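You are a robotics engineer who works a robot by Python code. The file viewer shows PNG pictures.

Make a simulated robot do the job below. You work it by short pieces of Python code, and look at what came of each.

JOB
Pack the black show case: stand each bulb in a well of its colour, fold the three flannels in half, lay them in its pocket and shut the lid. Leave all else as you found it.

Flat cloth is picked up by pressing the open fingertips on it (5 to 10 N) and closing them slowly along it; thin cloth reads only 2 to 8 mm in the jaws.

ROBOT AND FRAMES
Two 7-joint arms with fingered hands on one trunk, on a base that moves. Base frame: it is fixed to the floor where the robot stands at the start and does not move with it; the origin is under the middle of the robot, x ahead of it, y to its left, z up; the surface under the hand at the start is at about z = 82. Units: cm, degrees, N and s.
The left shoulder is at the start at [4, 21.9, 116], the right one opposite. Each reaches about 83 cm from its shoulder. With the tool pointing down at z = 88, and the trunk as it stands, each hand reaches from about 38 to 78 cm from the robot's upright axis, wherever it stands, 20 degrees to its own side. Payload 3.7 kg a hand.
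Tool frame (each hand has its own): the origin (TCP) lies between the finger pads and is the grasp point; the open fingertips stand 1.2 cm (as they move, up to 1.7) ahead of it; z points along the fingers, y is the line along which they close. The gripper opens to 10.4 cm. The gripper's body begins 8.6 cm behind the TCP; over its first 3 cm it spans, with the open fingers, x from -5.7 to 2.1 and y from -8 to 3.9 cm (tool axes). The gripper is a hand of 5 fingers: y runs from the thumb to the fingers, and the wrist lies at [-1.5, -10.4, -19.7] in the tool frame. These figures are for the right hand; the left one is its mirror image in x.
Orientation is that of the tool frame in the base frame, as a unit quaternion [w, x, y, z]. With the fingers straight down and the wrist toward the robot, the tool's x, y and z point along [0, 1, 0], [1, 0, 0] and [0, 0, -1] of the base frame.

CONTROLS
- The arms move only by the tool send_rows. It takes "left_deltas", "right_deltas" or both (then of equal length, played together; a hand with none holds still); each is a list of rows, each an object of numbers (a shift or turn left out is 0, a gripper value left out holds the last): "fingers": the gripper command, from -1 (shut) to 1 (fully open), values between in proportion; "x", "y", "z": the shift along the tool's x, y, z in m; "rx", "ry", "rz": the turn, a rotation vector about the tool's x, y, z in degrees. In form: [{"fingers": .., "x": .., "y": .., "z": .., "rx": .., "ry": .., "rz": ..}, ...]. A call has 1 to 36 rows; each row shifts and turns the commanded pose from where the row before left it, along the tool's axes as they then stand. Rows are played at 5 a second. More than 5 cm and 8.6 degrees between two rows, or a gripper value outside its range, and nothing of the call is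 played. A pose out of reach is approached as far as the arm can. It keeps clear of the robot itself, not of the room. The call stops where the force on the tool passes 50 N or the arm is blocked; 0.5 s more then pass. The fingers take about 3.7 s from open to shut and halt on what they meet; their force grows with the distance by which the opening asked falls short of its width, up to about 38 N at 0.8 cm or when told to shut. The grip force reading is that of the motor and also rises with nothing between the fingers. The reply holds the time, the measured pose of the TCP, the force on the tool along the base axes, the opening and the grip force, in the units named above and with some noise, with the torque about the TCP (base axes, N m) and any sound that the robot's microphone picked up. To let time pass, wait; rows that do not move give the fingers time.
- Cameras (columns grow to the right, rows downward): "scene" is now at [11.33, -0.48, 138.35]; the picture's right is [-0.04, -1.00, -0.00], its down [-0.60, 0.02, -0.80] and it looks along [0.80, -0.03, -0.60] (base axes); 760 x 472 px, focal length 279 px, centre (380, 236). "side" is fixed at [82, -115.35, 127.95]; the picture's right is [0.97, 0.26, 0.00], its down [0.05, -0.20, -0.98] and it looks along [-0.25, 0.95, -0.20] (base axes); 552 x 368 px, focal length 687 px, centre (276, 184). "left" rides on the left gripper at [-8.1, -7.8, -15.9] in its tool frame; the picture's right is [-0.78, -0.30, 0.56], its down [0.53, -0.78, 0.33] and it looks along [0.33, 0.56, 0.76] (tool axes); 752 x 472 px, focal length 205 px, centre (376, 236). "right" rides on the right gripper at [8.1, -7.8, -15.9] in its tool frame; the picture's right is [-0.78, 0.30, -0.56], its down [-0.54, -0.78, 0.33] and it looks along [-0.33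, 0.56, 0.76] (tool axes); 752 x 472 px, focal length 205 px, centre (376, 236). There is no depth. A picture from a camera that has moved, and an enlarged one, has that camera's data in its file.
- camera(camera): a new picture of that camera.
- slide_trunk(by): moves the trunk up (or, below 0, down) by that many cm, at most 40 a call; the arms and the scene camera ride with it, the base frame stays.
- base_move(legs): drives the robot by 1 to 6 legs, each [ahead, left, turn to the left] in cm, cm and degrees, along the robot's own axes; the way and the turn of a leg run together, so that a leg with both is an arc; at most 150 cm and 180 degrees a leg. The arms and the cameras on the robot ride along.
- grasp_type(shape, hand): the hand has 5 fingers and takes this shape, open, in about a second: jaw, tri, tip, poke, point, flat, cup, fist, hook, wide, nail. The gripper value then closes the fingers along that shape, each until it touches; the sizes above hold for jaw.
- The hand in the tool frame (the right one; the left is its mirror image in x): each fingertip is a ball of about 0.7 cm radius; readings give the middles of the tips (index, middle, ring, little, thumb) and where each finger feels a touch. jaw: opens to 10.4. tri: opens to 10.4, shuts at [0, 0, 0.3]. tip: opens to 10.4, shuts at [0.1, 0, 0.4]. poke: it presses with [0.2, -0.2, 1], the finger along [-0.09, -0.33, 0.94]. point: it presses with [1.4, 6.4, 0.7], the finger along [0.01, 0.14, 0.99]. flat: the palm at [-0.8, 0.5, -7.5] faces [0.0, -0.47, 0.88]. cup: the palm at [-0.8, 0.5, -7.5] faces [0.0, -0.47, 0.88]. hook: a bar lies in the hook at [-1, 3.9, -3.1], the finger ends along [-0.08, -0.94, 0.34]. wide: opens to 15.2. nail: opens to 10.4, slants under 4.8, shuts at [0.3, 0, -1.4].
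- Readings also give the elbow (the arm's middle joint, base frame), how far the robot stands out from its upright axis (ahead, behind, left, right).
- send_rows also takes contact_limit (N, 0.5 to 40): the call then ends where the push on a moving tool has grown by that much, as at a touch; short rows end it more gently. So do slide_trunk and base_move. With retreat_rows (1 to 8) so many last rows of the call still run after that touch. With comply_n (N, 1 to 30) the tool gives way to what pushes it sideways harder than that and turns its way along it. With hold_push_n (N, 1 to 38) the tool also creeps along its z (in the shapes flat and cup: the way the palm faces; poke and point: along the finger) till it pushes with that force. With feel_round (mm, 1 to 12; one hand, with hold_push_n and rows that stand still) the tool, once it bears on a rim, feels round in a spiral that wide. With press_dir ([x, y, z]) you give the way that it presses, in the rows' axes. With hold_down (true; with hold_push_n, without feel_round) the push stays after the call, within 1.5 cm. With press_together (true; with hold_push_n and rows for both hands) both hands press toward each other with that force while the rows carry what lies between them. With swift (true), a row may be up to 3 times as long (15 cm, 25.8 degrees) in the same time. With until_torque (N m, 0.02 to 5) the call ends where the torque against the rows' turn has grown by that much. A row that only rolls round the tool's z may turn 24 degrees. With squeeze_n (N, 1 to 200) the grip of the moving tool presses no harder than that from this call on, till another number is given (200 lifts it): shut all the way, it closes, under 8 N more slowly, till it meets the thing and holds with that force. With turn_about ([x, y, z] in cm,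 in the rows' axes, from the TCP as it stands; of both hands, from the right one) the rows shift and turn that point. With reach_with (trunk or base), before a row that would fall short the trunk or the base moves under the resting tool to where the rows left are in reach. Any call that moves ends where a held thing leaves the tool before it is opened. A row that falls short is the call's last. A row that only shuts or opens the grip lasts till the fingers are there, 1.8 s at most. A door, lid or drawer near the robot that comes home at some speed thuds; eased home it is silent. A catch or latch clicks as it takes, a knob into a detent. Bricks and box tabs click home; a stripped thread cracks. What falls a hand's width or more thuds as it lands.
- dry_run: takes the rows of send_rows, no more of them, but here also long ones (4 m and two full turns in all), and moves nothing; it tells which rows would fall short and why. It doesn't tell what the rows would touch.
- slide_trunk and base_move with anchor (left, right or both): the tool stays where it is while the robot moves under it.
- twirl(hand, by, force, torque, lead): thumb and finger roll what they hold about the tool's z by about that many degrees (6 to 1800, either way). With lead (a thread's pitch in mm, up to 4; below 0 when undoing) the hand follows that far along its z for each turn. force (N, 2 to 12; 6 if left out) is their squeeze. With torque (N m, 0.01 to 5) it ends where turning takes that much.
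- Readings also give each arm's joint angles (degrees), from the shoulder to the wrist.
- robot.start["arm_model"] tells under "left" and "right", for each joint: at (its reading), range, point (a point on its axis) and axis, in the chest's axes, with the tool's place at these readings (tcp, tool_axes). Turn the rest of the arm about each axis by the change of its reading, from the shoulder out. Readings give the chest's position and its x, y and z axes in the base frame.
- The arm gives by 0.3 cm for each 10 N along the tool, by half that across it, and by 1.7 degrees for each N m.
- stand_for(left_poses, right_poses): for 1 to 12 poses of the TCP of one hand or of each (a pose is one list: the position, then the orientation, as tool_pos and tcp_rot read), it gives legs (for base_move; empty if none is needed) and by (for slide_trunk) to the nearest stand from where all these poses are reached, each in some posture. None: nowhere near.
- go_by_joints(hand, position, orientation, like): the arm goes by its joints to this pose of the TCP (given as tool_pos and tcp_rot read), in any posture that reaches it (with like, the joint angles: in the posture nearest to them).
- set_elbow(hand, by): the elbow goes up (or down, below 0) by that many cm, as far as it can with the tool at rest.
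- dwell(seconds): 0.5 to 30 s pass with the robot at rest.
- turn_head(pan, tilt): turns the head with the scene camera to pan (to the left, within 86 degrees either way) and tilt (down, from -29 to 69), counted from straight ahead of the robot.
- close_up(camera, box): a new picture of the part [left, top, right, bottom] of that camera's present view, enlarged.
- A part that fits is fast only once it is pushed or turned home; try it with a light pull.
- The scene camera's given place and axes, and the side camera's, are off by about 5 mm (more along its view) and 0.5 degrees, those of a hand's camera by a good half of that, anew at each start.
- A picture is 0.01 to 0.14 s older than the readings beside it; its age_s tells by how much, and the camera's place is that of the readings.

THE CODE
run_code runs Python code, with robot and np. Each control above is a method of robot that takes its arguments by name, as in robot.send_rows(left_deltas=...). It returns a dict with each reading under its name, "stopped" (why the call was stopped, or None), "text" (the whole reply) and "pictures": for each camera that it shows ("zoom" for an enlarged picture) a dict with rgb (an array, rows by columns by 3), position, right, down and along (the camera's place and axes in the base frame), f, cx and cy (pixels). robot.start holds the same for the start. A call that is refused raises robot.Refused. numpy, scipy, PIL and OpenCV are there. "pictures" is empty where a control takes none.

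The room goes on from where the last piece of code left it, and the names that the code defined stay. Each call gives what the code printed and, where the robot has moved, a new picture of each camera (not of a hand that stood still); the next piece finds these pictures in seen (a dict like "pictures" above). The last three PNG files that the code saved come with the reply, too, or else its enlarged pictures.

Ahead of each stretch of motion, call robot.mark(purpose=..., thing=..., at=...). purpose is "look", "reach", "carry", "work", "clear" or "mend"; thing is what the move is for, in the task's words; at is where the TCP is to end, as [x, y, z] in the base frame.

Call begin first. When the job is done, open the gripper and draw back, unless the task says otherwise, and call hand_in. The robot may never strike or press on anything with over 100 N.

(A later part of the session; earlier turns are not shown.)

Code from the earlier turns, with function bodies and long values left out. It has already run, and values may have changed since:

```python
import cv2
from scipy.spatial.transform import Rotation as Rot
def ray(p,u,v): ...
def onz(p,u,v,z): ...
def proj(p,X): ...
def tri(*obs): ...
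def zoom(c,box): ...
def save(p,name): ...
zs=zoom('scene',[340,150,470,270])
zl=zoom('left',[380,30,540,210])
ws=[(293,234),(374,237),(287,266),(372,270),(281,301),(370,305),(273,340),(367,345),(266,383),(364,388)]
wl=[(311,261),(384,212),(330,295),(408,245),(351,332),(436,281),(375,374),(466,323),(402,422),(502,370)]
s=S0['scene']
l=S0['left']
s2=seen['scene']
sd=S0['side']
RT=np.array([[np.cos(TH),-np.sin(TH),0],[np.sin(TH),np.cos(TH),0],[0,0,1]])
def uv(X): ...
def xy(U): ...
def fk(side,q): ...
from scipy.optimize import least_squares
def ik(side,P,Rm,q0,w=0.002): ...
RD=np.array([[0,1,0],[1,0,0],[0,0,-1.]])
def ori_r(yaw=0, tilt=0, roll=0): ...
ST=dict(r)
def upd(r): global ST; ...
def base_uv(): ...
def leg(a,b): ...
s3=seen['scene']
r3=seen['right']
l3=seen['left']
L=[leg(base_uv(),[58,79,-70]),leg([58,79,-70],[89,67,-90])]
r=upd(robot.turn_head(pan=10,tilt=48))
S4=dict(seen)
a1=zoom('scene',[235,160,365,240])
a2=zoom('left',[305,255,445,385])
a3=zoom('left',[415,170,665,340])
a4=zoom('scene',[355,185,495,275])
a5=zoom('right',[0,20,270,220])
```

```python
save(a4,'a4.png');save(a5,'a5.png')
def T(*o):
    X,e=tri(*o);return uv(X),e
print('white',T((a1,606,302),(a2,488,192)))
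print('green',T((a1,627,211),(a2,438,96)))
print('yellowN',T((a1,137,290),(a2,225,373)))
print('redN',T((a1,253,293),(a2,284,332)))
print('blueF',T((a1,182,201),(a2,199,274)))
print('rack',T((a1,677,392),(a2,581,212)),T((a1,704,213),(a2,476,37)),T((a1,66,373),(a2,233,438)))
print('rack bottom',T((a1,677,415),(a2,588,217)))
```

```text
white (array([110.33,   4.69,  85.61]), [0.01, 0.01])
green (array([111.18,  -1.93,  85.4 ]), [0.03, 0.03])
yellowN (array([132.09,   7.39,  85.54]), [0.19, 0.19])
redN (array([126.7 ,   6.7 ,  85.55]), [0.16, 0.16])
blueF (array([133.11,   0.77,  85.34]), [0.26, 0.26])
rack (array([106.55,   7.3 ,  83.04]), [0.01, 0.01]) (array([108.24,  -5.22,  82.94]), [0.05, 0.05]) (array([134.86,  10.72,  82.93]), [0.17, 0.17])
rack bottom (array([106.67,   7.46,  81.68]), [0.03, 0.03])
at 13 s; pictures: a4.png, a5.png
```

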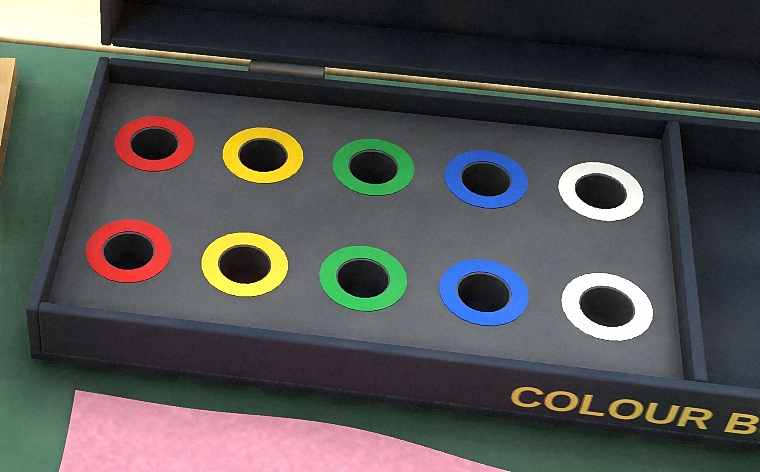

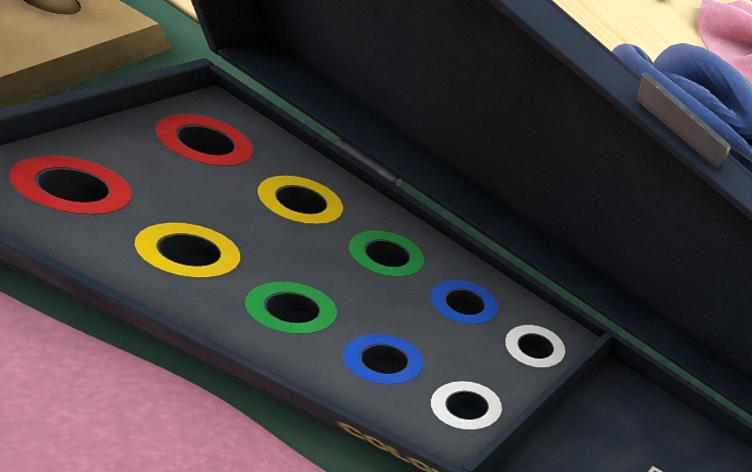

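```python
cols=['red','yellow','green','blue','white']
w_s={'F':[(154,143),(263,155),(373,166),(486,179),(601,191)],'N':[(129,251),(245,264),(363,278),(484,291),(607,306)]}
w_l={'F':[(125,279),(198,239),(279,195),(368,147),(467,93)],'N':[(184,382),(270,343),(365,299),(472,250),(592,195)]}
w_r={'F':[(205,140),(301,200),(387,253),(465,301),(535,346)],'N':[(72,185),(188,249),(292,307),(384,358),(466,405)]}
for row in 'FN':
    for i,c in enumerate(cols):
        print(row,c,T((a4,*w_s[row][i]),(a3,*w_l[row][i]),(a5,*w_r[row][i])),T((a4,*w_s[row][i]),(a3,*w_l[row][i]))[0],T((a5,*w_r[row][i]),(a3,*w_l[row][i]))[0])
print('case top corner far-left',T((a4,104,58),(a3,47,243),(a5,207,61)))
print('divider far',T((a4,673,123),(a5,607,336)))
sc,lc,rc=S4['scene'],S4['left'],S4['right']
print('lid top left inner',T((sc,371,130),(lc,364,199)))
print('lid top right',T((sc,649,150),(rc,420,196)))
print('handle',T((sc,490,131),(a5,641,75)),T((sc,516,133),(a5,729,148)))
print('case near right top',T((sc,634,279),(rc,342,296)))
print('hole dia',np.linalg.norm(onz(a4,581,306,84)-onz(a4,634,306,84)),'ring',np.linalg.norm(onz(a4,561,306,84)-onz(a4,653,306,84)))
print('bulb dia',np.linalg.norm(onz(a1,574,302,85.5)-onz(a1,638,302,85.5)),'cap',np.linalg.norm(onz(a1,589,343,83)-onz(a1,636,343,83)),'hole',np.linalg.norm(onz(a1,586,343,83)-onz(a1,639,343,83)))
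bsN=[(137,290),(253,293),(370,295),(488,299),(606,302)];bsF=[(182,201),(293,203),(403,205),(514,208),(627,211)]
for p in bsN+bsF: print(uv(onz(a1,*p,85.55)))
o,d=ray(a1,606,302);print('elev',np.degrees(np.arcsin(-d[2])),'len px',345-260,'dist',np.linalg.norm(onz(a1,606,302,85.55)-o),a1['f'])
print('hole',uv(onz(a1,612.5,344,83)))
```

```text
F red (array([98.96,  2.9 , 85.91]), [0.35, 0.72, 0.54]) [99.03  1.71 84.29] [98.75  3.01 86.57]
F yellow (array([93.45,  2.86, 85.95]), [0.36, 0.71, 0.53]) [93.32  1.69 84.36] [93.35  2.94 86.54]
F green (array([87.96,  2.84, 86.08]), [0.36, 0.68, 0.49]) [87.65  1.75 84.61] [87.91  2.9  86.64]
F blue (array([82.48,  2.8 , 86.12]), [0.4, 0.64, 0.46]) [81.99  1.77 84.7 ] [82.52  2.84 86.66]
F white (array([76.99,  2.8 , 86.17]), [0.38, 0.65, 0.48]) [76.36  1.79 84.85] [77.1   2.81 86.61]
N red (array([98.95, 10.29, 85.72]), [0.31, 0.67, 0.57]) [98.97  9.49 84.38] [98.81 10.29 86.26]
N yellow (array([93.41, 10.28, 85.87]), [0.33, 0.66, 0.53]) [93.27  9.51 84.56] [93.31 10.27 86.44]
N green (array([87.9 , 10.23, 85.9 ]), [0.34, 0.66, 0.51]) [87.61  9.48 84.63] [87.87 10.21 86.44]
N blue (array([82.4 , 10.2 , 86.04]), [0.34, 0.64, 0.49]) [81.97  9.49 84.86] [82.43 10.18 86.54]
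N white (array([76.92, 10.2 , 86.07]), [0.34, 0.65, 0.5]) [76.34  9.48 84.92] [77.01 10.16 86.53]
case top corner far-left (array([102.44,  -1.81,  87.13]), [0.39, 0.75, 0.55])
divider far (array([73.71, -0.53, 87.8 ]), [0.11, 0.11])
lid top left inner (array([104.83, -14.66,  98.93]), [0.22, 0.22])
lid top right (array([ 45.5 ,  -2.31, 106.31]), [0.03, 0.03])
handle (array([ 76.42,  -4.48, 106.74]), [0.21, 0.21]) (array([ 70.78,  -5.24, 106.43]), [0.25, 0.25])
case near right top (array([44.94, 16.03, 88.25]), [0.73, 0.73])
hole dia 2.4957890383867327 ring 4.33231887594296
bulb dia 2.925288674250731 cap 2.1994776892662933 hole 2.480262075766871
[131.84   7.54  85.55]
[126.5    6.82  85.55]
[121.15   6.03  85.55]
[115.73   5.36  85.55]
[110.36   4.63  85.55]
[132.6    1.23  85.55]
[127.22   0.45  85.55]
[121.91  -0.32  85.55]
[116.54  -1.03  85.55]
[111.09  -1.75  85.55]
elev 42.51868737351277 len px 85 dist 75.59586238461989 1631.9
hole [110.3    4.76  83.  ]
at 13 s; pictures: none, as the robot has not moved
```

```python
def crop(p,box,k=4,grid=True,gamma=1.0):
    l,t,r_,b=box;im=np.asarray(p['rgb'])[t:b,l:r_].astype(np.float32)/255
    im=(np.clip(cv2.resize(im,None,fx=k,fy=k,interpolation=cv2.INTER_CUBIC),0,1)**gamma*255).astype(np.uint8)
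    return np.ascontiguousarray(im)
def gam(p,g=0.55): return ((np.asarray(p['rgb'])/255.)**g*255).astype(np.uint8)
b1=zoom('scene',[350,110,510,220]);b2=zoom('scene',[500,120,680,300]);b3=zoom('left',[340,130,500,290]);b4=zoom('right',[290,140,450,320]);b5=zoom('left',[520,0,680,100]);b6=zoom('side',[180,170,420,330])
save(gam(b1),'b1.png');save(gam(b2),'b2.png');save(np.vstack([gam(b3),gam(b4)]),'b3.png')
```

```text
at 13 s; pictures: b1.png, b2.png, b3.png
```

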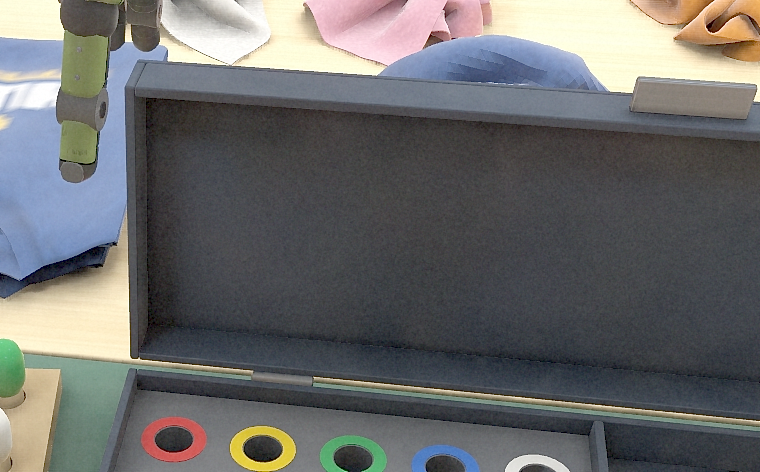

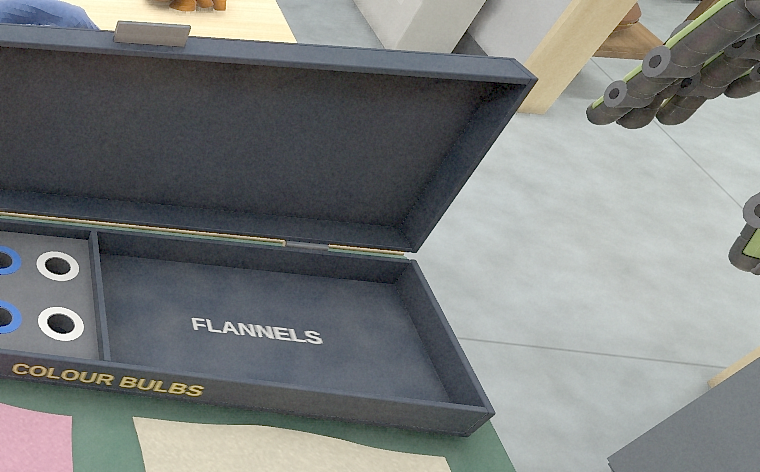

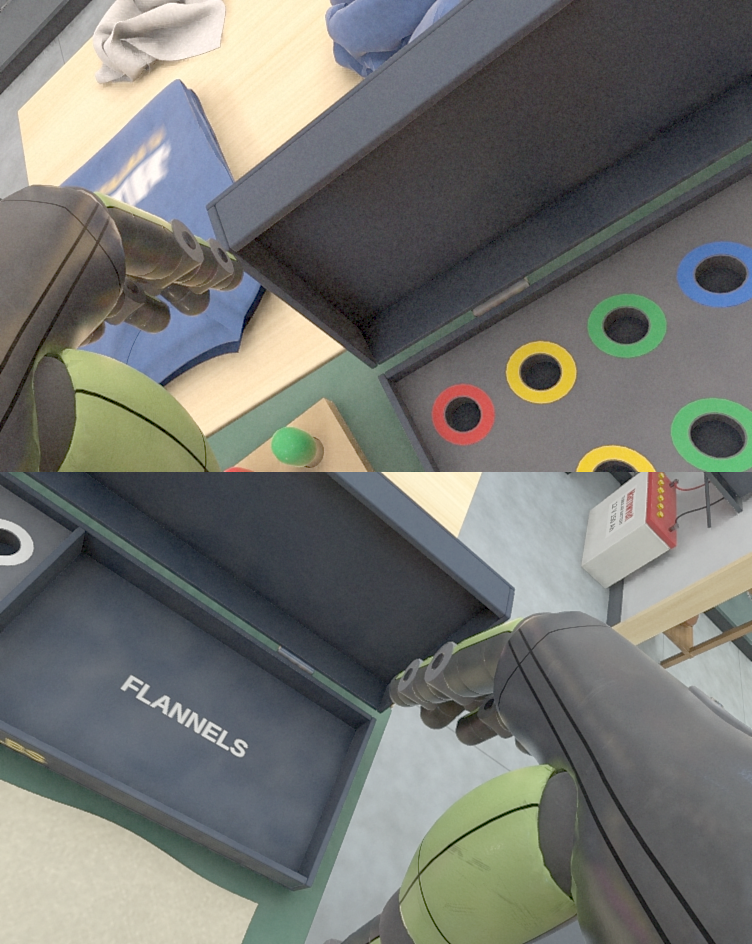

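```python
OBS=[] # (point name, picture, u, v, sigma px, camera, view group, stand)
def ob(n,p,u,v,sig,cam,grp,stand): OBS.append((n,p,float(u),float(v),sig,cam,grp,stand))
for row in 'FN':
    for i,c in enumerate(cols):
        n='w'+row+c
        ob(n,a4,*w_s[row][i],1,'scene','s4',4);ob(n,a3,*w_l[row][i],1,'left','l0',4);ob(n,a5,*w_r[row][i],1.2,'right','r0',4)
        j=2*i+(0 if row=='N' else 1)
        ob(n,zs,*ws[j],1,'scene','s0',0);ob(n,zl,*wl[j],1,'left','l0',0)
for i in range(5):
    ob(f'bN{i}',a1,*bsN[4-i],1.5,'scene','s4',4);ob(f'bF{i}',a1,*bsF[4-i],1.5,'scene','s4',4)
for n,p in dict(bN0=(488,192),bF0=(438,96),bN4=(225,373),bN3=(284,332),bF4=(199,274)).items(): ob(n,a2,*p,1.5,'left','l0',4)
ob('bN0',zs,350,165,1.5,'scene','s0',0);ob('bF0',zs,414,165,1.5,'scene','s0',0);ob('bN0',zl,313,164,1.5,'left','l0',0);ob('bF0',zl,368,118,1.5,'left','l0',0)
for n,p,q in [('r1',(677,392),(581,212)),('r2',(704,213),(476,37)),('r3',(66,373),(233,438))]:
    ob(n,a1,*p,1.5,'scene','s4',4);ob(n,a2,*q,1.5,'left','l0',4)
ob('r1',zs,321,203,1.5,'scene','s0',0);ob('r1',zl,309,217,1.5,'left','l0',0);ob('r2',zl,416,128,1.5,'left','l0',0);ob('r3',zl,221,124,1.5,'left','l0',0);ob('r3',zs,312,88,1.5,'scene','s0',0)
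def sub(p,u,v):
    g=cv2.cvtColor(np.asarray(p['rgb']).astype(np.uint8),cv2.COLOR_RGB2GRAY)
    c=cv2.cornerSubPix(g,np.array([[[u,v]]],np.float32),(4,4),(-1,-1),(3,30,.01))[0,0]
    return (c+0.5) if np.hypot(c[0]-u,c[1]-v)<2.5 else np.array([u,v])+.0
V={'s':(s,'scene','s0',0),'l':(l,'left','l0',0),'s2':(s2,'scene','s2',0),'r3':(r3,'right','r0',3),'l3':(l3,'left','l0',3),'sc':(sc,'scene','s4',4),'lc':(lc,'left','l0',4),'rc':(rc,'right','r0',4)}
F={'b1':dict(s=(222,332),l=(380,382),s2=(499,280),r3=(162,286),sc=(674,432),rc=(254,463)),
'b2':dict(s=(327,342),l=(506,365),s2=(581,383),r3=(305,341),sc=(615,294),rc=(323,304)),
'b3':dict(s=(348,266),l=(451,236),s2=(679,344),r3=(349,240),sc=(496,279),rc=(205,248)),
'b4':dict(s=(266,261),s2=(580,259),r3=(256,184),l3=(595,185),sc=(509,403),rc=(36,428)),
'p1':dict(s=(274,246),s2=(598,252),r3=(271,164),l3=(556,164),sc=(468,401)),
'p2':dict(s=(348,254),l=(438,217),s2=(692,333),r3=(352,224),sc=(473,280),rc=(167,235),lc=(686,295)),
'p3':dict(l=(415,149),r3=(380,174),sc=(367,260),lc=(489,349)),
'p4':dict(l=(351,187),r3=(321,119),l3=(484,105),sc=(330,365)),
'y1':dict(l=(348,178),r3=(325,110),l3=(471,98),sc=(303,363)),
'y2':dict(l=(407,135),r3=(386,159),l3=(571,15),sc=(337,257),lc=(453,368)),
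'y3':dict(l=(389,96),r3=(398,126),sc=(243,247),lc=(353,406)),
'y4':dict(l=(340,138),r3=(351,80),l3=(428,70),sc=(181,344))}
for n,d in F.items():
    for k,p in d.items(): ob(n,V[k][0],*sub(V[k][0],*p),0.8,*V[k][1:])
for n,d in {'lidTL':[(b1,(125,89),'scene','s4'),(b3,(222,252),'left','l0')],'lidTLb':[(b1,(138,60),'scene','s4'),(b3,(206,208),'left','l0')],'lidBL':[(b1,(131,358),'scene','s4'),(b3,(374,368),'left','l0'),(a5,(213,53),'right','r0')],
 'lidTR':[(b2,(538,80),'scene','s4'),(b4,(508,619-472),'right','r0')],'lidTRb':[(b2,(516,58),'scene','s4'),(b4,(514,588-472),'right','r0')],
 'cFL':[(a4,(101,57),'scene','s4'),(a3,(45,242),'left','l0'),(a5,(206,59),'right','r0')],'cFR':[(b2,(416,260),'scene','s4'),(b4,(376,718-472),'right','r0')],'cNR':[(b2,(495,413),'scene','s4'),(b4,(308,886-472),'right','r0')],
 'hTL':[(b1,(636,78),'scene','s4'),(a5,(643,72),'right','r0')],'hTR':[(b1,(757,85),'scene','s4'),(a5,(732,145),'right','r0')]}.items():
    for p,px,cam,g in d: ob(n,p,*px,2,cam,g,4)
ob('lidTRb',sd,191,200,1.5,'side','side',-1)
STANDC={0:np.zeros(3),3:xy([4.6,59.8,0]),4:np.array([97.4,53.5,0]),-1:np.zeros(3)}
def bundle(OBS,extra=None,verbose=True):
    names=sorted({o[0] for o in OBS if sum(q[0]==o[0] for q in OBS)>1});O=[o for o in OBS if o[0] in names]
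    cams=sorted({o[5] for o in O});grps=sorted({o[6] for o in O});sts=sorted({o[7] for o in O})
    X0=np.array([tri(*[(o[1],o[2],o[3]) for o in O if o[0]==n])[0] for n in names])
    nc,ng,ns=len(cams),len(grps),len(sts)
    pos=np.array([o[1]['position'] for o in O]);Rc=np.array([np.c_[o[1]['right'],o[1]['down'],o[1]['along']] for o in O])
    f=np.array([o[1]['f'] for o in O]);c=np.array([[o[1]['cx'],o[1]['cy']] for o in O]);px=np.array([[o[2],o[3]] for o in O]);sg=np.array([o[4] for o in O])
    ip=np.array([names.index(o[0]) for o in O]);ic=np.array([cams.index(o[5]) for o in O]);ig=np.array([grps.index(o[6]) for o in O]);is_=np.array([sts.index(o[7]) for o in O])
    sc_=np.array([STANDC[o[7]] for o in O])
    sC=np.array([[.4,.4,.7,.4,.4,.4] if k in('scene','side') else [.25,.25,.35,.25,.25,.25] for k in cams])
    sG=np.array([[.05]*3+[.05]*3 if g[0]=='s' else [.2]*3+[.25]*3 for g in grps]);sS=np.array([[1e-3]*3 if k in(4,-1) else [.3,.3,.15] for k in sts])
    def un(z): return z[:6*nc].reshape(nc,6)*sC,z[6*nc:6*nc+6*ng].reshape(ng,6)*sG,z[6*nc+6*ng:6*nc+6*ng+3*ns].reshape(ns,3)*sS,z[6*nc+6*ng+3*ns:].reshape(-1,3)
    npar=6*nc+6*ng+3*ns
    def res(z):
        C,G,S,X=un(z);D=C[ic]+G[ig]
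        Y=X[ip]-sc_;a=np.radians(S[is_,2]);Y=Y-np.c_[S[is_,:2],0*a];Y=Y+np.c_[a*Y[:,1],-a*Y[:,0],0*a]+sc_
        q=np.einsum('nij,ni->nj',Rc,Y-pos)-D[:,:3];q=Rot.from_rotvec(-np.radians(D[:,3:])).apply(q)
        e=(c+f[:,None]*q[:,:2]/q[:,2:]-px)/sg[:,None]
        e=e/np.sqrt(np.sqrt(1+(e**2).sum(1,keepdims=True)/4))
        ex=extra(dict(zip(names,X))) if extra else []
        return np.r_[e.ravel(),z[:npar],ex]
    r=least_squares(res,np.r_[np.zeros(npar),X0.ravel()]);C,G,S,X=un(r.x)
    e=r.fun[:2*len(O)].reshape(-1,2)
    if verbose:
        print('rms',np.sqrt((e**2).mean()),[(o[0],o[6],o[7],x.round(1)) for o,x in zip(O,e) if np.hypot(*x)>2.2])
        for k,x in zip(cams,C): print(k,x)
        for k,x in zip(grps,G): print(k,x)
        print(S)
    return dict(zip(names,X)),dict(zip(cams,C)),dict(zip(grps,G))
def level(P):
    w=np.array([P[k][2] for k in P if k[0]=='w']);fl=np.array([P[k][2] for k in F]);b=np.array([P[k][2] for k in P if k[:2] in('bN','bF')])
    return np.r_[(w-w.mean())/.03,(fl-fl.mean())/.1,(b-b.mean())/.05]
PT,CE,GE=bundle(OBS,level)
for k in PT: print(k,uv(PT[k]))
```

```text
rms 0.3643321140576303 []
left [-0.07  0.3   0.25 -0.12 -0.12  0.05]
right [ 0.32  0.01  0.28 -0.19  0.01  0.14]
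scene [ 0.18 -0.01 -0.04  0.15 -0.42  0.44]
side [ 0.03 -0.15  0.02  0.28  0.07  0.03]
l0 [-0.04  0.19  0.08 -0.12 -0.12  0.05]
r0 [ 0.21  0.01  0.09 -0.19  0.01  0.14]
s0 [ 0.04 -0.02 -0.    0.02  0.05 -0.01]
s2 [ 0.01  0.01 -0.   -0.01  0.01  0.01]
s4 [-0.04  0.01  0.01 -0.01 -0.06  0.01]
side [ 0. -0.  0.  0.  0.  0.]
[[ 0.    0.    0.  ]
 [ 0.08 -0.01 -0.04]
 [ 0.01 -0.22  0.03]
 [-0.    0.   -0.  ]]
b1 [45.74 42.4  82.41]
b2 [45.63 17.07 82.37]
b3 [70.57 17.2  82.36]
b4 [70.7  42.49 82.4 ]
bF0 [111.31  -1.13  86.43]
bF4 [132.82   1.5   86.43]
bN0 [110.56   5.22  86.44]
bN3 [126.66   7.19  86.44]
bN4 [132.01   7.85  86.44]
cFL [103.22  -2.74  86.11]
cFR [43.32 -3.03 86.16]
cNR [43.56 15.07 86.51]
hTL [ 76.37  -6.54 106.03]
hTR [ 70.29  -6.84 106.01]
lidBL [103.22  -3.33  86.4 ]
lidTL [103.33  -5.07 104.11]
lidTLb [103.22  -8.24 104.25]
lidTR [ 43.33  -5.09 104.29]
lidTRb [ 43.23  -9.07 104.01]
p1 [77.7  43.44 82.39]
p2 [75.84 18.14 82.42]
p3 [100.72  16.52  82.37]
p4 [102.65  41.73  82.42]
r1 [106.86   7.82  83.96]
r2 [108.47  -4.35  84.  ]
r3 [134.78  11.14  83.88]
wFblue [82.69  2.16 84.99]
wFgreen [88.29  2.16 84.99]
wFred [99.48  2.26 84.99]
wFwhite [77.09  2.12 84.99]
wFyellow [93.87  2.23 84.98]
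wNblue [82.63  9.74 85.  ]
wNgreen [88.24  9.78 84.99]
wNred [99.43  9.85 84.98]
wNwhite [77.04  9.71 84.98]
wNyellow [93.84  9.83 84.99]
y1 [107.62  42.48  82.39]
y2 [107.93  17.17  82.37]
y3 [132.87  17.8   82.41]
y4 [132.57  43.04  82.41]
at 13 s; pictures: none, as the robot has not moved
```

```python
robot.mark(purpose='reach',thing='white bulb',at=list(xy([110.5,5.2,86.6])))
r=upd(robot.grasp_type(shape='tri',hand='left'));print(r['left_fingertips'],r['left_opening'],r['left_tool_pos'])
```

```text
[[-0.81, 5.73, 0.27], [0.95, 5.92, 0.4], [2.48, -0.66, -5.26], [3.75, -0.95, -5.61], [0.06, -5.92, 0.26]] 10.21 [100.89, -7.18, 110.66]
at 13 s; pictures: scene, side
```

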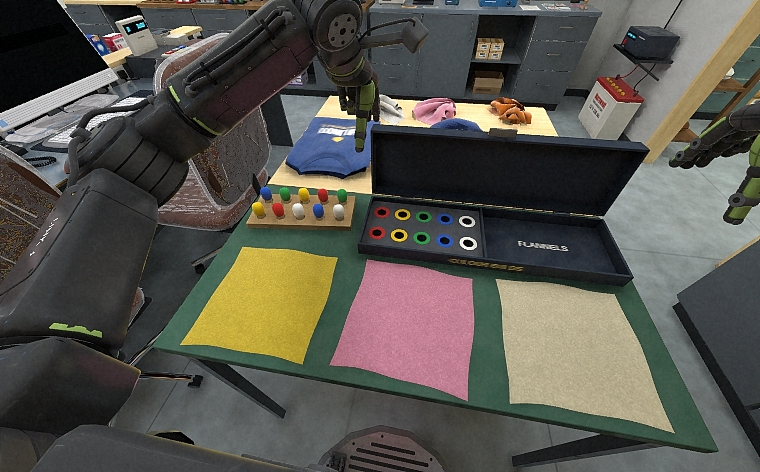

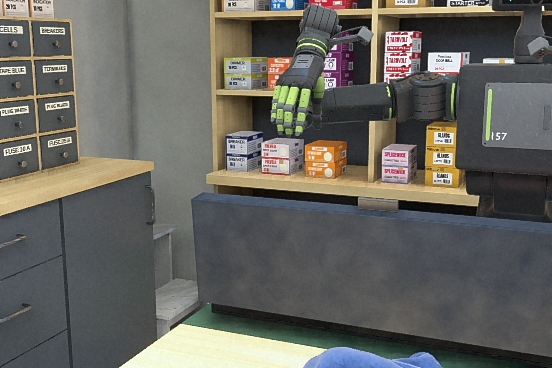

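```python
from scipy.spatial.transform import Slerp
from scipy.interpolate import CubicSpline,PchipInterpolator
RROB=Rot.from_euler('z',-90,degrees=True).as_matrix()  # robot-facing axes -> table axes
def ori(yaw=0,tilt=0,roll=0): return RROB@ori_r(yaw,tilt,roll)   # tool orientation in table frame
def pose(h):
    q=ST[h+'_tcp_rot'];return uv(ST[h+'_tool_pos']),RT.T@Rot.from_quat([q[1],q[2],q[3],q[0]]).as_matrix()
def G(w): return float(np.clip(w/10.3*2-1,-1,1))
def to_rows(P0,R0,Ps,Rs,gs=None):
    rows=[]
    for i,(P,R) in enumerate(zip(Ps,Rs)):
        d=R0.T@(P-P0)/100;w=Rot.from_matrix(R0.T@R).as_rotvec(degrees=True)
        row=dict(x=d[0],y=d[1],z=d[2],rx=w[0],ry=w[1],rz=w[2]);row={k:float(v) for k,v in row.items()}
        if gs is not None and gs[i] is not None: row['fingers']=float(gs[i])
        rows.append(row);P0,R0=P,R
    return rows
def curve(P0,R0,wps,blend):
    pts=[P0]+[np.array(w[0],float) for w in wps];Rs=[R0]
    for w in wps: Rs.append(w[1] if len(w)>1 and w[1] is not None else Rs[-1])
    # dense polyline, parameter t = waypoint index, corners rounded
    ts=np.linspace(0,len(wps),len(wps)*200+1);pts=np.array(pts)
    D=np.array([np.interp(ts,range(len(pts)),pts[:,k]) for k in range(3)]).T
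    for i in range(1,len(pts)-1):
        la=np.linalg.norm(pts[i]-pts[i-1]);lb=np.linalg.norm(pts[i+1]-pts[i])
        if la<1e-3 or lb<1e-3: continue
        fa=min(blend/la,.5);fb=min(blend/lb,.5);A=pts[i]+(pts[i-1]-pts[i])*fa;B=pts[i]+(pts[i+1]-pts[i])*fb
        m=(ts>=i-fa)&(ts<=i+fb);w=np.interp(ts[m],[i-fa,i,i+fb],[0,.5,1])[:,None]
        D[m]=(1-w)**2*A+2*w*(1-w)*pts[i]+w**2*B
    return ts,D,Slerp(range(len(Rs)),Rot.from_matrix(np.array(Rs)))
def plan(spec,step=3.5,rstep=7,blend=3,ease=True,n=None,start=None):
    # spec: {hand:[(pos,R,grip),...]} ; equal numbers of waypoints for both hands
    C={h:curve(*(start[h] if start else pose(h)),w,blend) for h,w in spec.items()};cost=0
    for h,(ts,D,sl) in C.items():
        Rr=sl(ts);a=np.degrees((Rr[:-1].inv()*Rr[1:]).magnitude())
        cost=np.maximum(cost,np.maximum(np.linalg.norm(np.diff(D,axis=0),axis=1)/step,a/rstep))
    cum=np.r_[0,np.cumsum(cost+1e-9)];tot=cum[-1]
    N=n or max(1,int(np.ceil(tot+(2 if ease and tot>.6 else 0))))
    wv=np.ones(N)
    if ease and N>2:
        k=np.arange(N);wv=np.minimum(1,np.minimum((k+1)/3,(N-k)/3))
    tt=np.interp(np.cumsum(wv)/wv.sum()*tot,cum,ts);out={}
    for h,(ts,D,sl) in C.items():
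        Ps=np.array([np.interp(tt,ts,D[:,k]) for k in range(3)]).T;Rs=sl(np.clip(tt,0,ts[-1])).as_matrix()
        gs=[]
        for t in tt:
            w=spec[h][min(int(np.ceil(t-1e-6))-1,len(spec[h])-1)];gs.append(w[2] if len(w)>2 else None)
        out[h+'_deltas']=to_rows(*(start[h] if start else pose(h)),Ps,Rs,gs)
    return out
def show(h='left'):
    P,R=pose(h);e=Rot.from_matrix(RROB.T@R@RD.T).as_euler('ZYX',degrees=True)*[1,-1,1]
    print(h,'t',ST['time'],'P',P,'ytr',e,'F',uv(ST[h+'_force']),'open',ST[h+'_opening'],'gf',ST[h+'_finger_force'],'stop',ST['stopped'])
def send(**kw):
    r=upd(robot.send_rows(**kw))
    for h in('left','right'):
        if h+'_deltas' in kw: show(h)
    known=('time','left_','right_','trunk travel','robot x','stands out','chest','head pan')
    for ln in r['text'].split('\n'):
        if not ln.startswith(known) or 'touch' in ln or 'mean' in ln: print('   >',ln)
    return r
def go(h,wps,step=3.5,rstep=7,blend=3,ease=True,n=None,**kw): return send(**plan({h:wps},step,rstep,blend,ease,n),**kw)
def mark(p,t,U): robot.mark(purpose=p,thing=t,at=[float(x) for x in xy(U)])
R0=ori()
go('left',[([110.5,5.2,93],R0,G(4.8))])
print(ST['left_fingertips'],ST['left_joint angles'])
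c1=zoom('left',[300,170,520,390])
```

```text
left t 16.1 P [110.52   5.32  93.13] ytr [-0.06  0.02 -0.23] F [ 0.11 -0.08  0.2 ] open 4.75 gf 0.1 stop None
   > left joints allow a turn about the tool's z of: [90.0, -110.0]
[[-0.76, 3.06, 0.43], [0.87, 3.13, 0.42], [2.48, -0.69, -5.55], [3.71, -0.8, -6.25], [-0.01, -3.17, 0.26]] [72.1, 41.8, -68.3, 87.6, 51.0, -71.1, 44.7]
at 16 s; pictures: scene, left, side, 037_zoom.png
```

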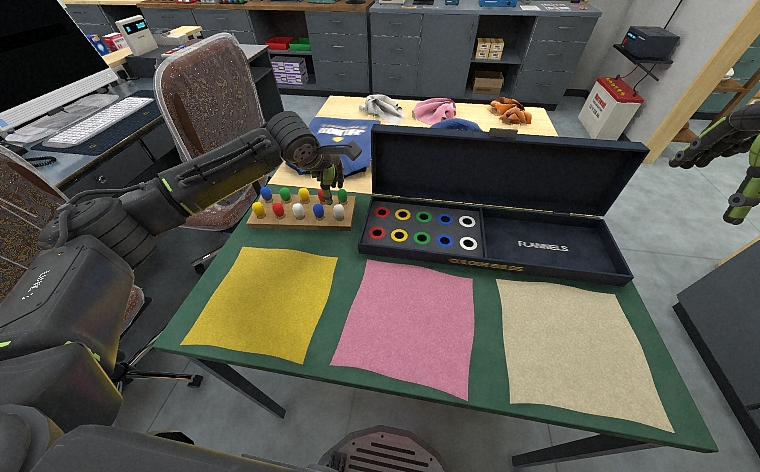

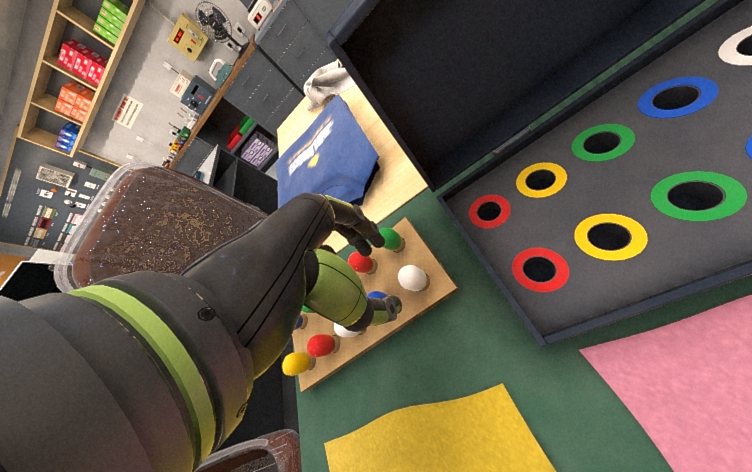

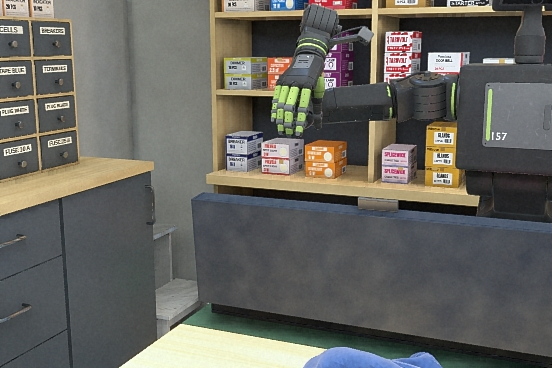

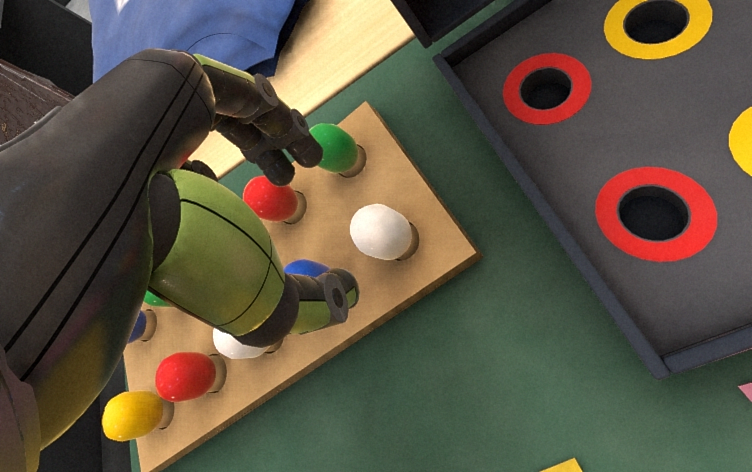

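```python
def corr(p,D):
    Rc=np.c_[p['right'],p['down'],p['along']];q=dict(p);q['position']=np.array(p['position'])+Rc@D[:3]
    R2=Rc@Rot.from_rotvec(np.radians(D[3:])).as_matrix();q['right'],q['down'],q['along']=R2.T;return q
l5=seen['left']
new={'bN0':(381,232),'bF0':(332,148),'bN4':(133,416),'bN3':(185,377),'r1':(475,252),'r2':(367,101),'wNred':(654,213),'wFred':(546,89),'wFyellow':(657,21),'cFL':(433,57)}
cc=corr(c1,CE['left'])
for n,p in new.items(): print(n,p,proj(cc,PT[n]),uv(onz(cc,*p,PT[n][2]))-uv(PT[n]));ob(n,c1,*p,1.5,'left','l5',4)
for n,p in {'wNyellow':(610,236),'wNgreen':(696,195),'wFgreen':(603,142),'wFblue':(677,98)}.items(): ob(n,l5,*p,1,'left','l5',4)
for n,p in {'p3':(579,350),'y2':(503,383),'y3':(325,443)}.items(): ob(n,l5,*sub(l5,*p),.8,'left','l5',4)
PT,CE,GE=bundle(OBS,level)
for k in ['bN0','bF0','bN4','wNred','wFred','wFwhite','r1','b1']: print(k,uv(PT[k]))
def tool2base(h,x): P,R=pose(h);return xy(P+R@np.array(x))
cc=corr(c1,CE['left'])
for t in ST['left_fingertips']: print(proj(cc,tool2base('left',t)),proj(c1,tool2base('left',t)))
print('bulb in told frame',uv(onz(cc,381,232,86.4)))
```

```text
bN0 (381, 232) [380.27 239.76] [-0.22 -0.37  0.  ]
bF0 (332, 148) [330.92 154.78] [-0.25 -0.38  0.  ]
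bN4 (133, 416) [130.39 421.16] [-0.3  -0.23  0.  ]
bN3 (185, 377) [183.24 382.64] [-0.22 -0.27  0.  ]
r1 (475, 252) [477.98 259.56] [-0.06 -0.41  0.  ]
r2 (367, 101) [365.9  107.28] [-0.27 -0.39  0.  ]
wNred (654, 213) [654.07 223.09] [-0.25 -0.36  0.  ]
wFred (546, 89) [545.98  96.19] [-0.22 -0.35  0.  ]
wFyellow (657, 21) [657.28  29.57] [-0.27 -0.4   0.  ]
cFL (433, 57) [432.82  63.85] [-0.23 -0.41  0.  ]
rms 0.37381962270854074 []
left [-0.08  0.4   0.21 -0.16 -0.12  0.12]
right [ 0.33  0.01  0.28 -0.2   0.02  0.15]
scene [ 0.17 -0.04 -0.03  0.15 -0.39  0.45]
side [ 0.03 -0.15  0.02  0.29  0.06  0.03]
l0 [-0.03  0.07  0.1  -0.06 -0.11 -0.  ]
l5 [-0.02  0.19 -0.03 -0.1  -0.01  0.12]
r0 [ 0.21  0.    0.09 -0.2   0.02  0.15]
s0 [ 0.04 -0.02 -0.    0.03  0.05 -0.01]
s2 [ 0.01  0.01 -0.   -0.01  0.01  0.01]
s4 [-0.04  0.01  0.01 -0.01 -0.06  0.01]
side [ 0. -0.  0.  0.  0.  0.]
[[ 0.    0.    0.  ]
 [ 0.06  0.   -0.04]
 [ 0.   -0.21  0.02]
 [-0.    0.   -0.  ]]
bN0 [110.53   5.2   86.48]
bF0 [111.26  -1.14  86.47]
bN4 [131.95   7.85  86.48]
wNred [99.41  9.83 85.01]
wFred [99.46  2.24 85.01]
wFwhite [77.07  2.11 85.01]
r1 [106.89   7.77  83.95]
b1 [45.74 42.4  82.43]
[313.49 150.74] [310.77 160.3 ]
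[286.53 167.39] [284.1  176.51]
[179.37 232.12] [177.58 243.4 ]
[139.3  248.34] [137.95 259.48]
[345.25 284.24] [341.57 293.92]
bulb in told frame [110.42   4.95  86.4 ]
at 16 s; pictures: none, as the robot has not moved
```

```python
go('left',[([110.32,4.95,86.9],R0)],step=2.5)
c2=zoom('left',[320,220,440,340])
send(left_deltas=[dict(fingers=-1),{}],squeeze_n=8)
print(ST['text'])
c3=zoom('left',[320,220,440,340])
```

```text
left t 17.5 P [110.37   4.98  86.91] ytr [-0.06 -0.25  0.33] F [0.2  0.03 0.2 ] open 4.75 gf 0.1 stop None
   > left joints allow a turn about the tool's z of: [90.0, -100.0]
left t 20.0 P [110.4    4.99  86.95] ytr [-0.06 -0.25  0.33] F [0.48 0.17 0.6 ] open 2.0 gf 5.7 stop None
   > left_mean force: [0.32, 0.04, 0.37]
   > left_touch: [[-0.66, 1.33, 0.4], [0.5, 0.94, 0.41], -, -, [-0.07, -1.4, 0.27]]
   > right_mean force: [-0.33, 0.16, 0.0]
   > left joints allow a turn about the tool's z of: [90.0, -100.0]
time: 20.0
left_tool_pos: [109.98, -10.81, 86.95]
left_tcp_rot: [-0.002, 0.997, -0.072, 0.003]
left_force: [0.5, 0.1, 0.6]
left_mean force: [0.32, 0.04, 0.37]
left_torque: [0.02, 0.06, -0.03]
left_opening: 2.0
left_finger_force: 5.7
left_shape: tri
left_fingertips: [[-0.88, 1.91, 0.38], [0.77, 1.38, 0.38], [2.49, -0.74, -6.14], [3.59, -0.74, -6.82], [-0.02, -2.03, 0.33]]
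left_touch: [[-0.66, 1.33, 0.4], [0.5, 0.94, 0.41], -, -, [-0.07, -1.4, 0.27]]
left_joint angles: [66.2, 40.0, -69.9, 84.0, 45.9, -65.1, 45.8]
left_elbow: [133.71, 20.2, 106.31]
right_tool_pos: [54.93, 11.79, 112.58]
right_tcp_rot: [0.002, 0.997, -0.071, 0.001]
right_force: [-0.4, 0.2, 0.0]
right_mean force: [-0.33, 0.16, 0.0]
right_torque: [-0.03, -0.05, 0.02]
right_opening: 10.37
right_finger_force: 0.0
right_shape: jaw
right_fingertips: [[0.55, 5.86, 0.3], [-0.99, 5.92, 0.44], [-2.87, 5.97, -0.06], [-4.3, 5.59, -1.86], [-0.03, -5.86, 0.22]]
right_joint angles: [73.6, 65.2, -35.3, 106.7, -107.9, 98.8, -150.2]
right_elbow: [45.0, 42.8, 113.51]
left joints allow a turn about the tool's z of: [90.0, -100.0]
trunk travel left (down, up): [-39.7, 7.4]
robot x, y, heading: [97.42, 53.52, -98.4]
stands out: [67.0, 34.0, 48.0, 58.0]
chest position: [97.23, 53.23, 115.95]
chest axes: [[-0.1459, -0.9893, -0.0022], [0.9893, -0.1459, 0.0007], [-0.001, -0.002, 1.0]]
head pan, tilt: [10.1, 48.0]
at 20 s; pictures: scene, left, side, 040_zoom.png, 042_zoom.png
```

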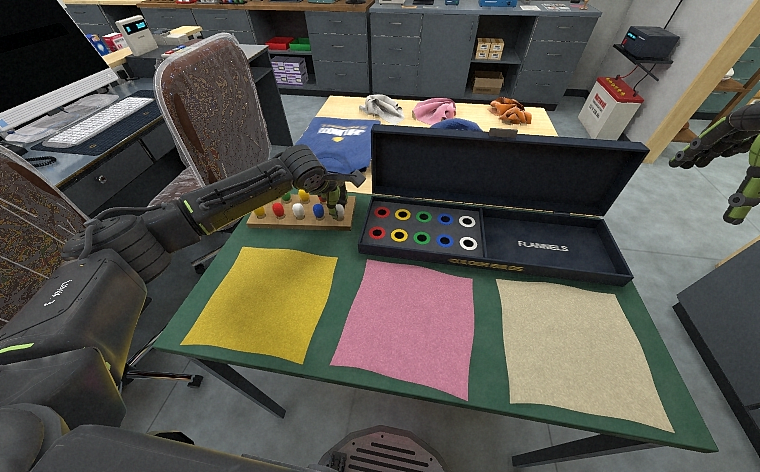

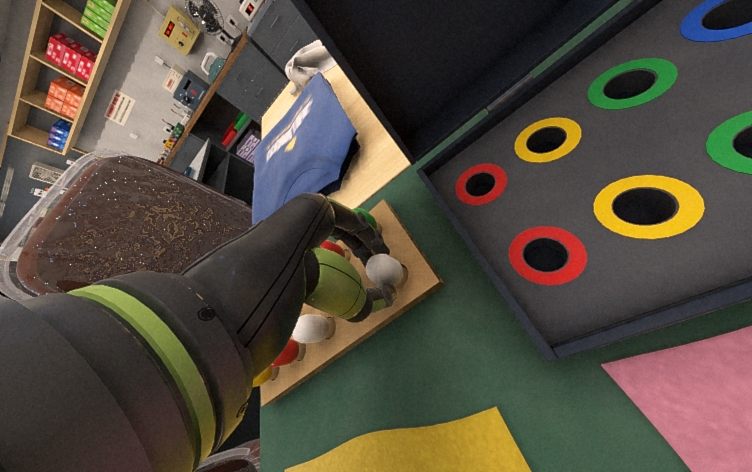

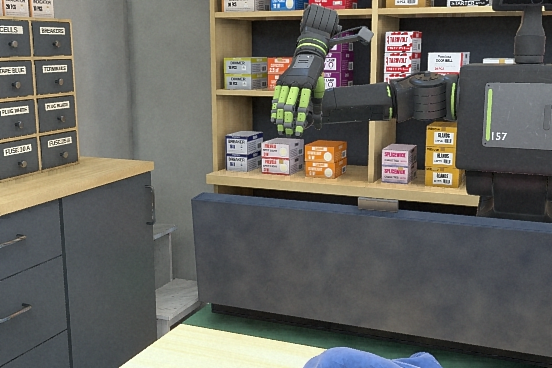

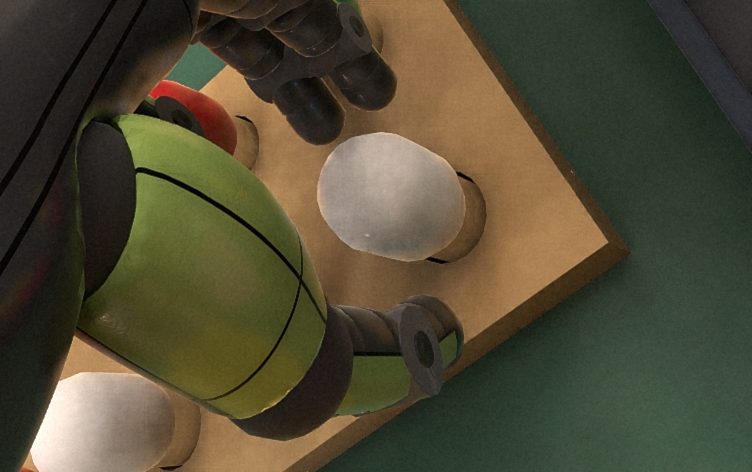

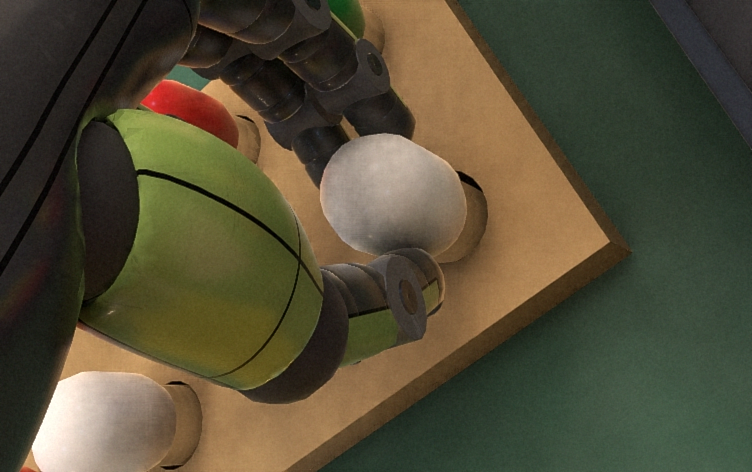

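```python
def cam(p): return corr(p,CE['left'])
GP,GR=pose('left')
def in_tool(X,h='left'): P,R=pose(h);return R.T@(uv(X)-P)
print('bulb in tool by camera',in_tool(onz(cam(c3),394,196,86.48)),'before',in_tool(onz(cam(c2),392,196,86.48)))
WELL={k[1:]:uv(PT[k]) for k in PT if k[0]=='w'}
w=WELL['Fwhite'];tgt=np.array([w[0]-.1,w[1]-.15,91])
mark('carry','white bulb',[tgt[0],tgt[1],87.5])
go('left',[([GP[0],GP[1],93.5],R0),([tgt[0]+1,tgt[1]+.5,93.5],R0),(tgt,R0)],blend=3)
print(ST['left_joint angles'],ST['left_touch'])
c4=zoom('left',[320,220,480,360])
```

```text
bulb in tool by camera [-0.03  0.05  0.47] before [-0.03  0.06  0.47]
left t 23.7 P [76.92  1.85 91.01] ytr [-0.06  0.11  0.12] F [ 0.31 -0.06  0.  ] open 1.92 gf 5.0 stop None
   > left_touch: [[-0.67, 1.28, 0.43], [0.56, 0.9, 0.41], -, -, [-0.15, -1.47, 0.31]]
   > left joints allow a turn about the tool's z of: [50.0, -10.0]
[81.7, -16.5, -82.3, 33.0, 47.0, -65.6, 56.3] [[-0.67, 1.28, 0.43], [0.56, 0.9, 0.41], None, None, [-0.15, -1.47, 0.31]]
at 24 s; pictures: scene, left, side, 045_zoom.png
```

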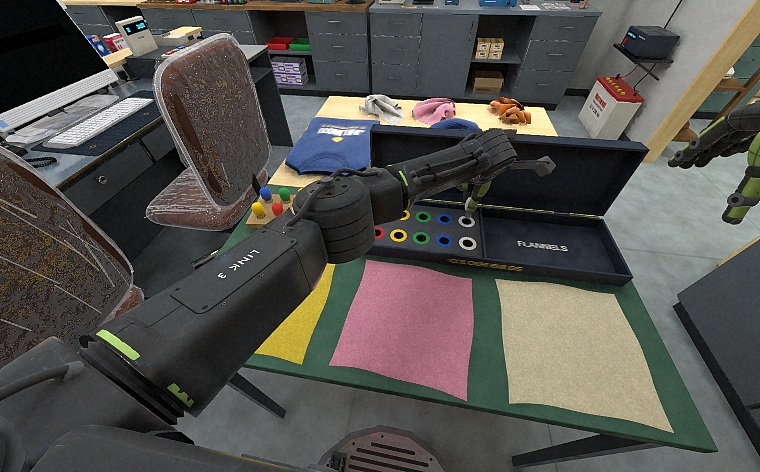

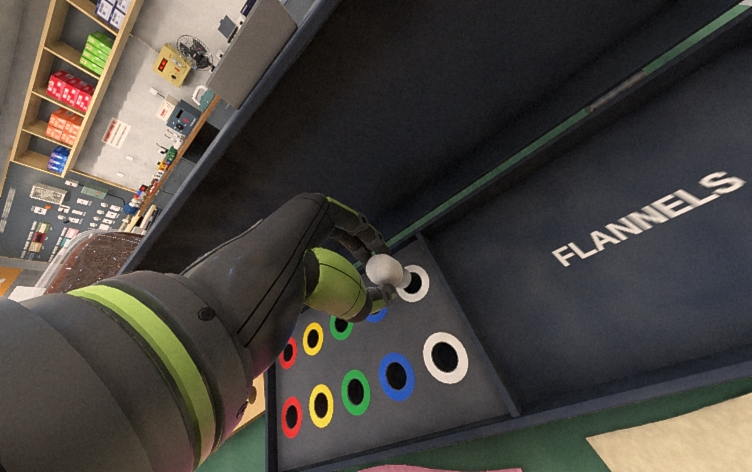

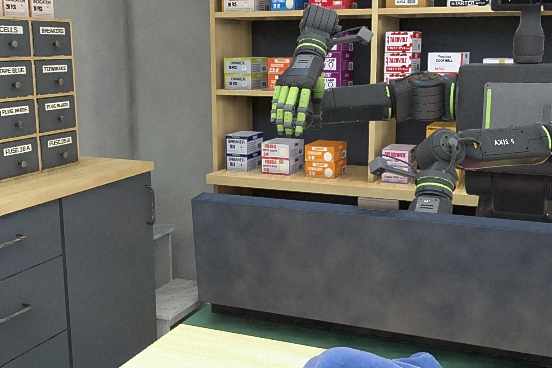

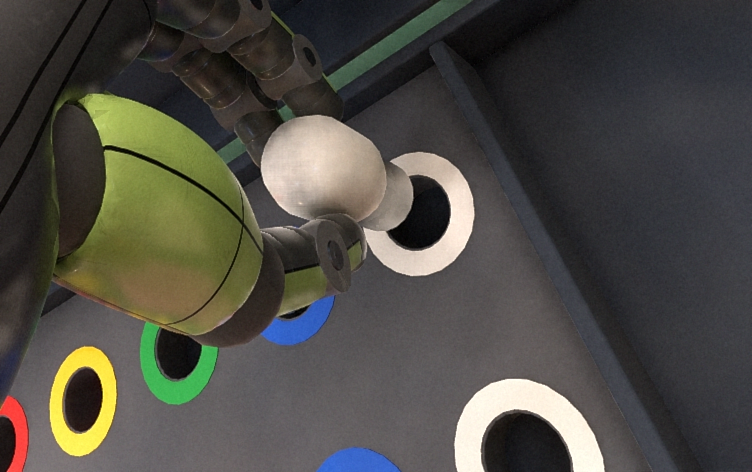

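```python
from scipy.ndimage import map_coordinates
def projN(p,X):
    q=np.asarray(X)-p['position'];w=q@p['along']
    return np.stack([p['cx']+p['f']*(q@p['right'])/w,p['cy']+p['f']*(q@p['down'])/w],-1),w
def onzN(p,px,z):
    d=p['along']+np.outer((px[:,0]-p['cx'])/p['f'],p['right'])+np.outer((px[:,1]-p['cy'])/p['f'],p['down'])
    return p['position']+d*((z-p['position'][2])/d[:,2])[:,None]
def samp(img,px): return np.stack([map_coordinates(img[...,k].astype(float),[px[...,1]-.5,px[...,0]-.5],order=1,cval=0) for k in range(3)],-1)
def colscore(c,name):
    r_,g,b=c[...,0],c[...,1],c[...,2]
    return {'red':r_-np.maximum(g,b),'yellow':np.minimum(r_,g)-b,'green':g-np.maximum(r_,b),'blue':b-np.maximum(r_,g),'white':c.min(-1)-90}[name]
WZ=85.01
def ring_edges(p,key,shift=np.zeros(3),span=.7):
    img=np.asarray(p['rgb']);c=xy(WELL[key])+shift;out=[];rr=np.linspace(2.15-span,2.15+span,57)
    for a in np.radians(np.arange(0,360,6)):
        X=c+np.outer(rr,[np.cos(a),np.sin(a),0]);px,w=projN(p,X)
        if (w<=0).any() or px.min()<2 or px[:,0].max()>img.shape[1]-2 or px[:,1].max()>img.shape[0]-2: continue
        C=samp(img,px);sc_=colscore(C,key[1:]);o=C[-6:].mean(0)
        if o.max()-o.min()>22 or o.max()>125 or o.max()<30 or C[-8:].std(0).max()>6: continue
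        top=np.percentile(sc_,90);lo=sc_[-6:].mean()
        if top<28: continue
        th=(top+lo)/2;k=np.where(sc_>th)[0][-1]
        if k>=50 or k<6 or (sc_[k-5:k]<th).any(): continue
        t=(sc_[k]-th)/(sc_[k]-sc_[k+1]);out.append(px[k]*(1-t)+px[k+1]*t)
    return np.array(out).reshape(-1,2)
def fit_wells(pics,keys=None,RR=None,verbose=True):
    # returns the shift (table axes) at which the wells lie in the arm's told frame
    sh=np.zeros(3);keys=keys or list(WELL)
    for it in range(3):
        E=[(cam(p),k) for p in pics for k in keys];E=[(p,k,ring_edges(p,k,sh,.7 if it==0 else .5)) for p,k in E];E=[e for e in E if len(e[2])>=8]
        def f(z):
            o=[]
            for p,k,px in E:
                c=xy(WELL[k])+z[:3];o.append(np.linalg.norm(onzN(p,px,c[2])-c,axis=1)-z[3])
            return np.r_[np.concatenate(o)/.03,(z[3]-(RR or 2.15))/(.002 if RR else .2),z[2]/.3]
        r=least_squares(f,np.r_[sh,2.15],loss='soft_l1');sh=r.x[:3]
    if verbose: print('shift',uv(sh),'R',r.x[3].round(3),'rms',(np.median(abs(r.fun))*.03).round(3),[(k,len(px)) for p,k,px in E])
    return uv(sh)
l6=seen['left']
fit_wells([c4]);fit_wells([l6]);fit_wells([c4],['Fwhite','Nwhite','Fblue']);fit_wells([l5]);
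print('Fwhite direct',uv(onz(cam(c4),419,214,WZ)),WELL['Fwhite'])
P,R=pose('left')
print('bulb',in_tool(onz(cam(c4),324,169,P[2]-.47)))
for dz in(3.6,4.0,4.4,4.7):print('cap',dz,in_tool(onz(cam(c4),383,197,P[2]-dz)))
```

```text
shift [-0.17  0.11 -0.02] R 2.053 rms 0.01 [('Fblue', 18), ('Fgreen', 33), ('Fred', 17), ('Fwhite', 45), ('Fyellow', 55), ('Nblue', 10), ('Nwhite', 31)]
shift [-0.17  0.11 -0.02] R 2.074 rms 0.013 [('Fblue', 19), ('Fgreen', 34), ('Fred', 48), ('Fwhite', 46), ('Fyellow', 60), ('Nblue', 60), ('Ngreen', 60), ('Nred', 60), ('Nwhite', 60), ('Nyellow', 60)]
shift [-0.17  0.1  -0.01] R 2.048 rms 0.005 [('Fwhite', 45), ('Nwhite', 31), ('Fblue', 18)]
shift [-0.1  -0.26  0.05] R 2.056 rms 0.01 [('Fblue', 60), ('Fgreen', 60), ('Fred', 60), ('Fwhite', 22), ('Fyellow', 60), ('Ngreen', 48), ('Nred', 60), ('Nyellow', 60)]
Fwhite direct [76.8   2.33 85.01] [77.07  2.11 85.01]
bulb [-0.    0.02  0.47]
cap 3.6 [-0.1 -0.3  3.6]
cap 4.0 [ 0.05 -0.14  4.  ]
cap 4.4 [0.21 0.02 4.4 ]
cap 4.7 [0.33 0.14 4.7 ]
at 24 s; pictures: none, as the robot has not moved
```

```python
go('left',[([76.9,2.24,90.0],R0),([76.9,2.24,86.5],R0)],step=.8,blend=.4,ease=False,contact_limit=3)
print(ST['left_touch'])
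c5=zoom('left',[320,220,480,360])
```

```text
left t 26.1 P [76.97  2.25 87.42] ytr [ 0.05  0.15 -0.45] F [ 0.13 -0.18  0.6 ] open 1.97 gf 7.2 stop stopped in row 6 (left hand): the force on the tool changed by as much as was asked; the commanded pose now lies on the row's line, as far along as the tool got
   > left_touch: [[-0.7, 1.32, 0.44], [0.49, 1.02, 0.4], -, -, [-0.13, -1.39, 0.32]]
   > left joints allow a turn about the tool's z of: [50.0, -10.0]
   > stopped in row 6 (left hand): the force on the tool changed by as much as was asked; the commanded pose now lies on the row's line, as far along as the tool got
[[-0.7, 1.32, 0.44], [0.49, 1.02, 0.4], None, None, [-0.13, -1.39, 0.32]]
at 26 s; pictures: scene, left, side, 048_zoom.png
```

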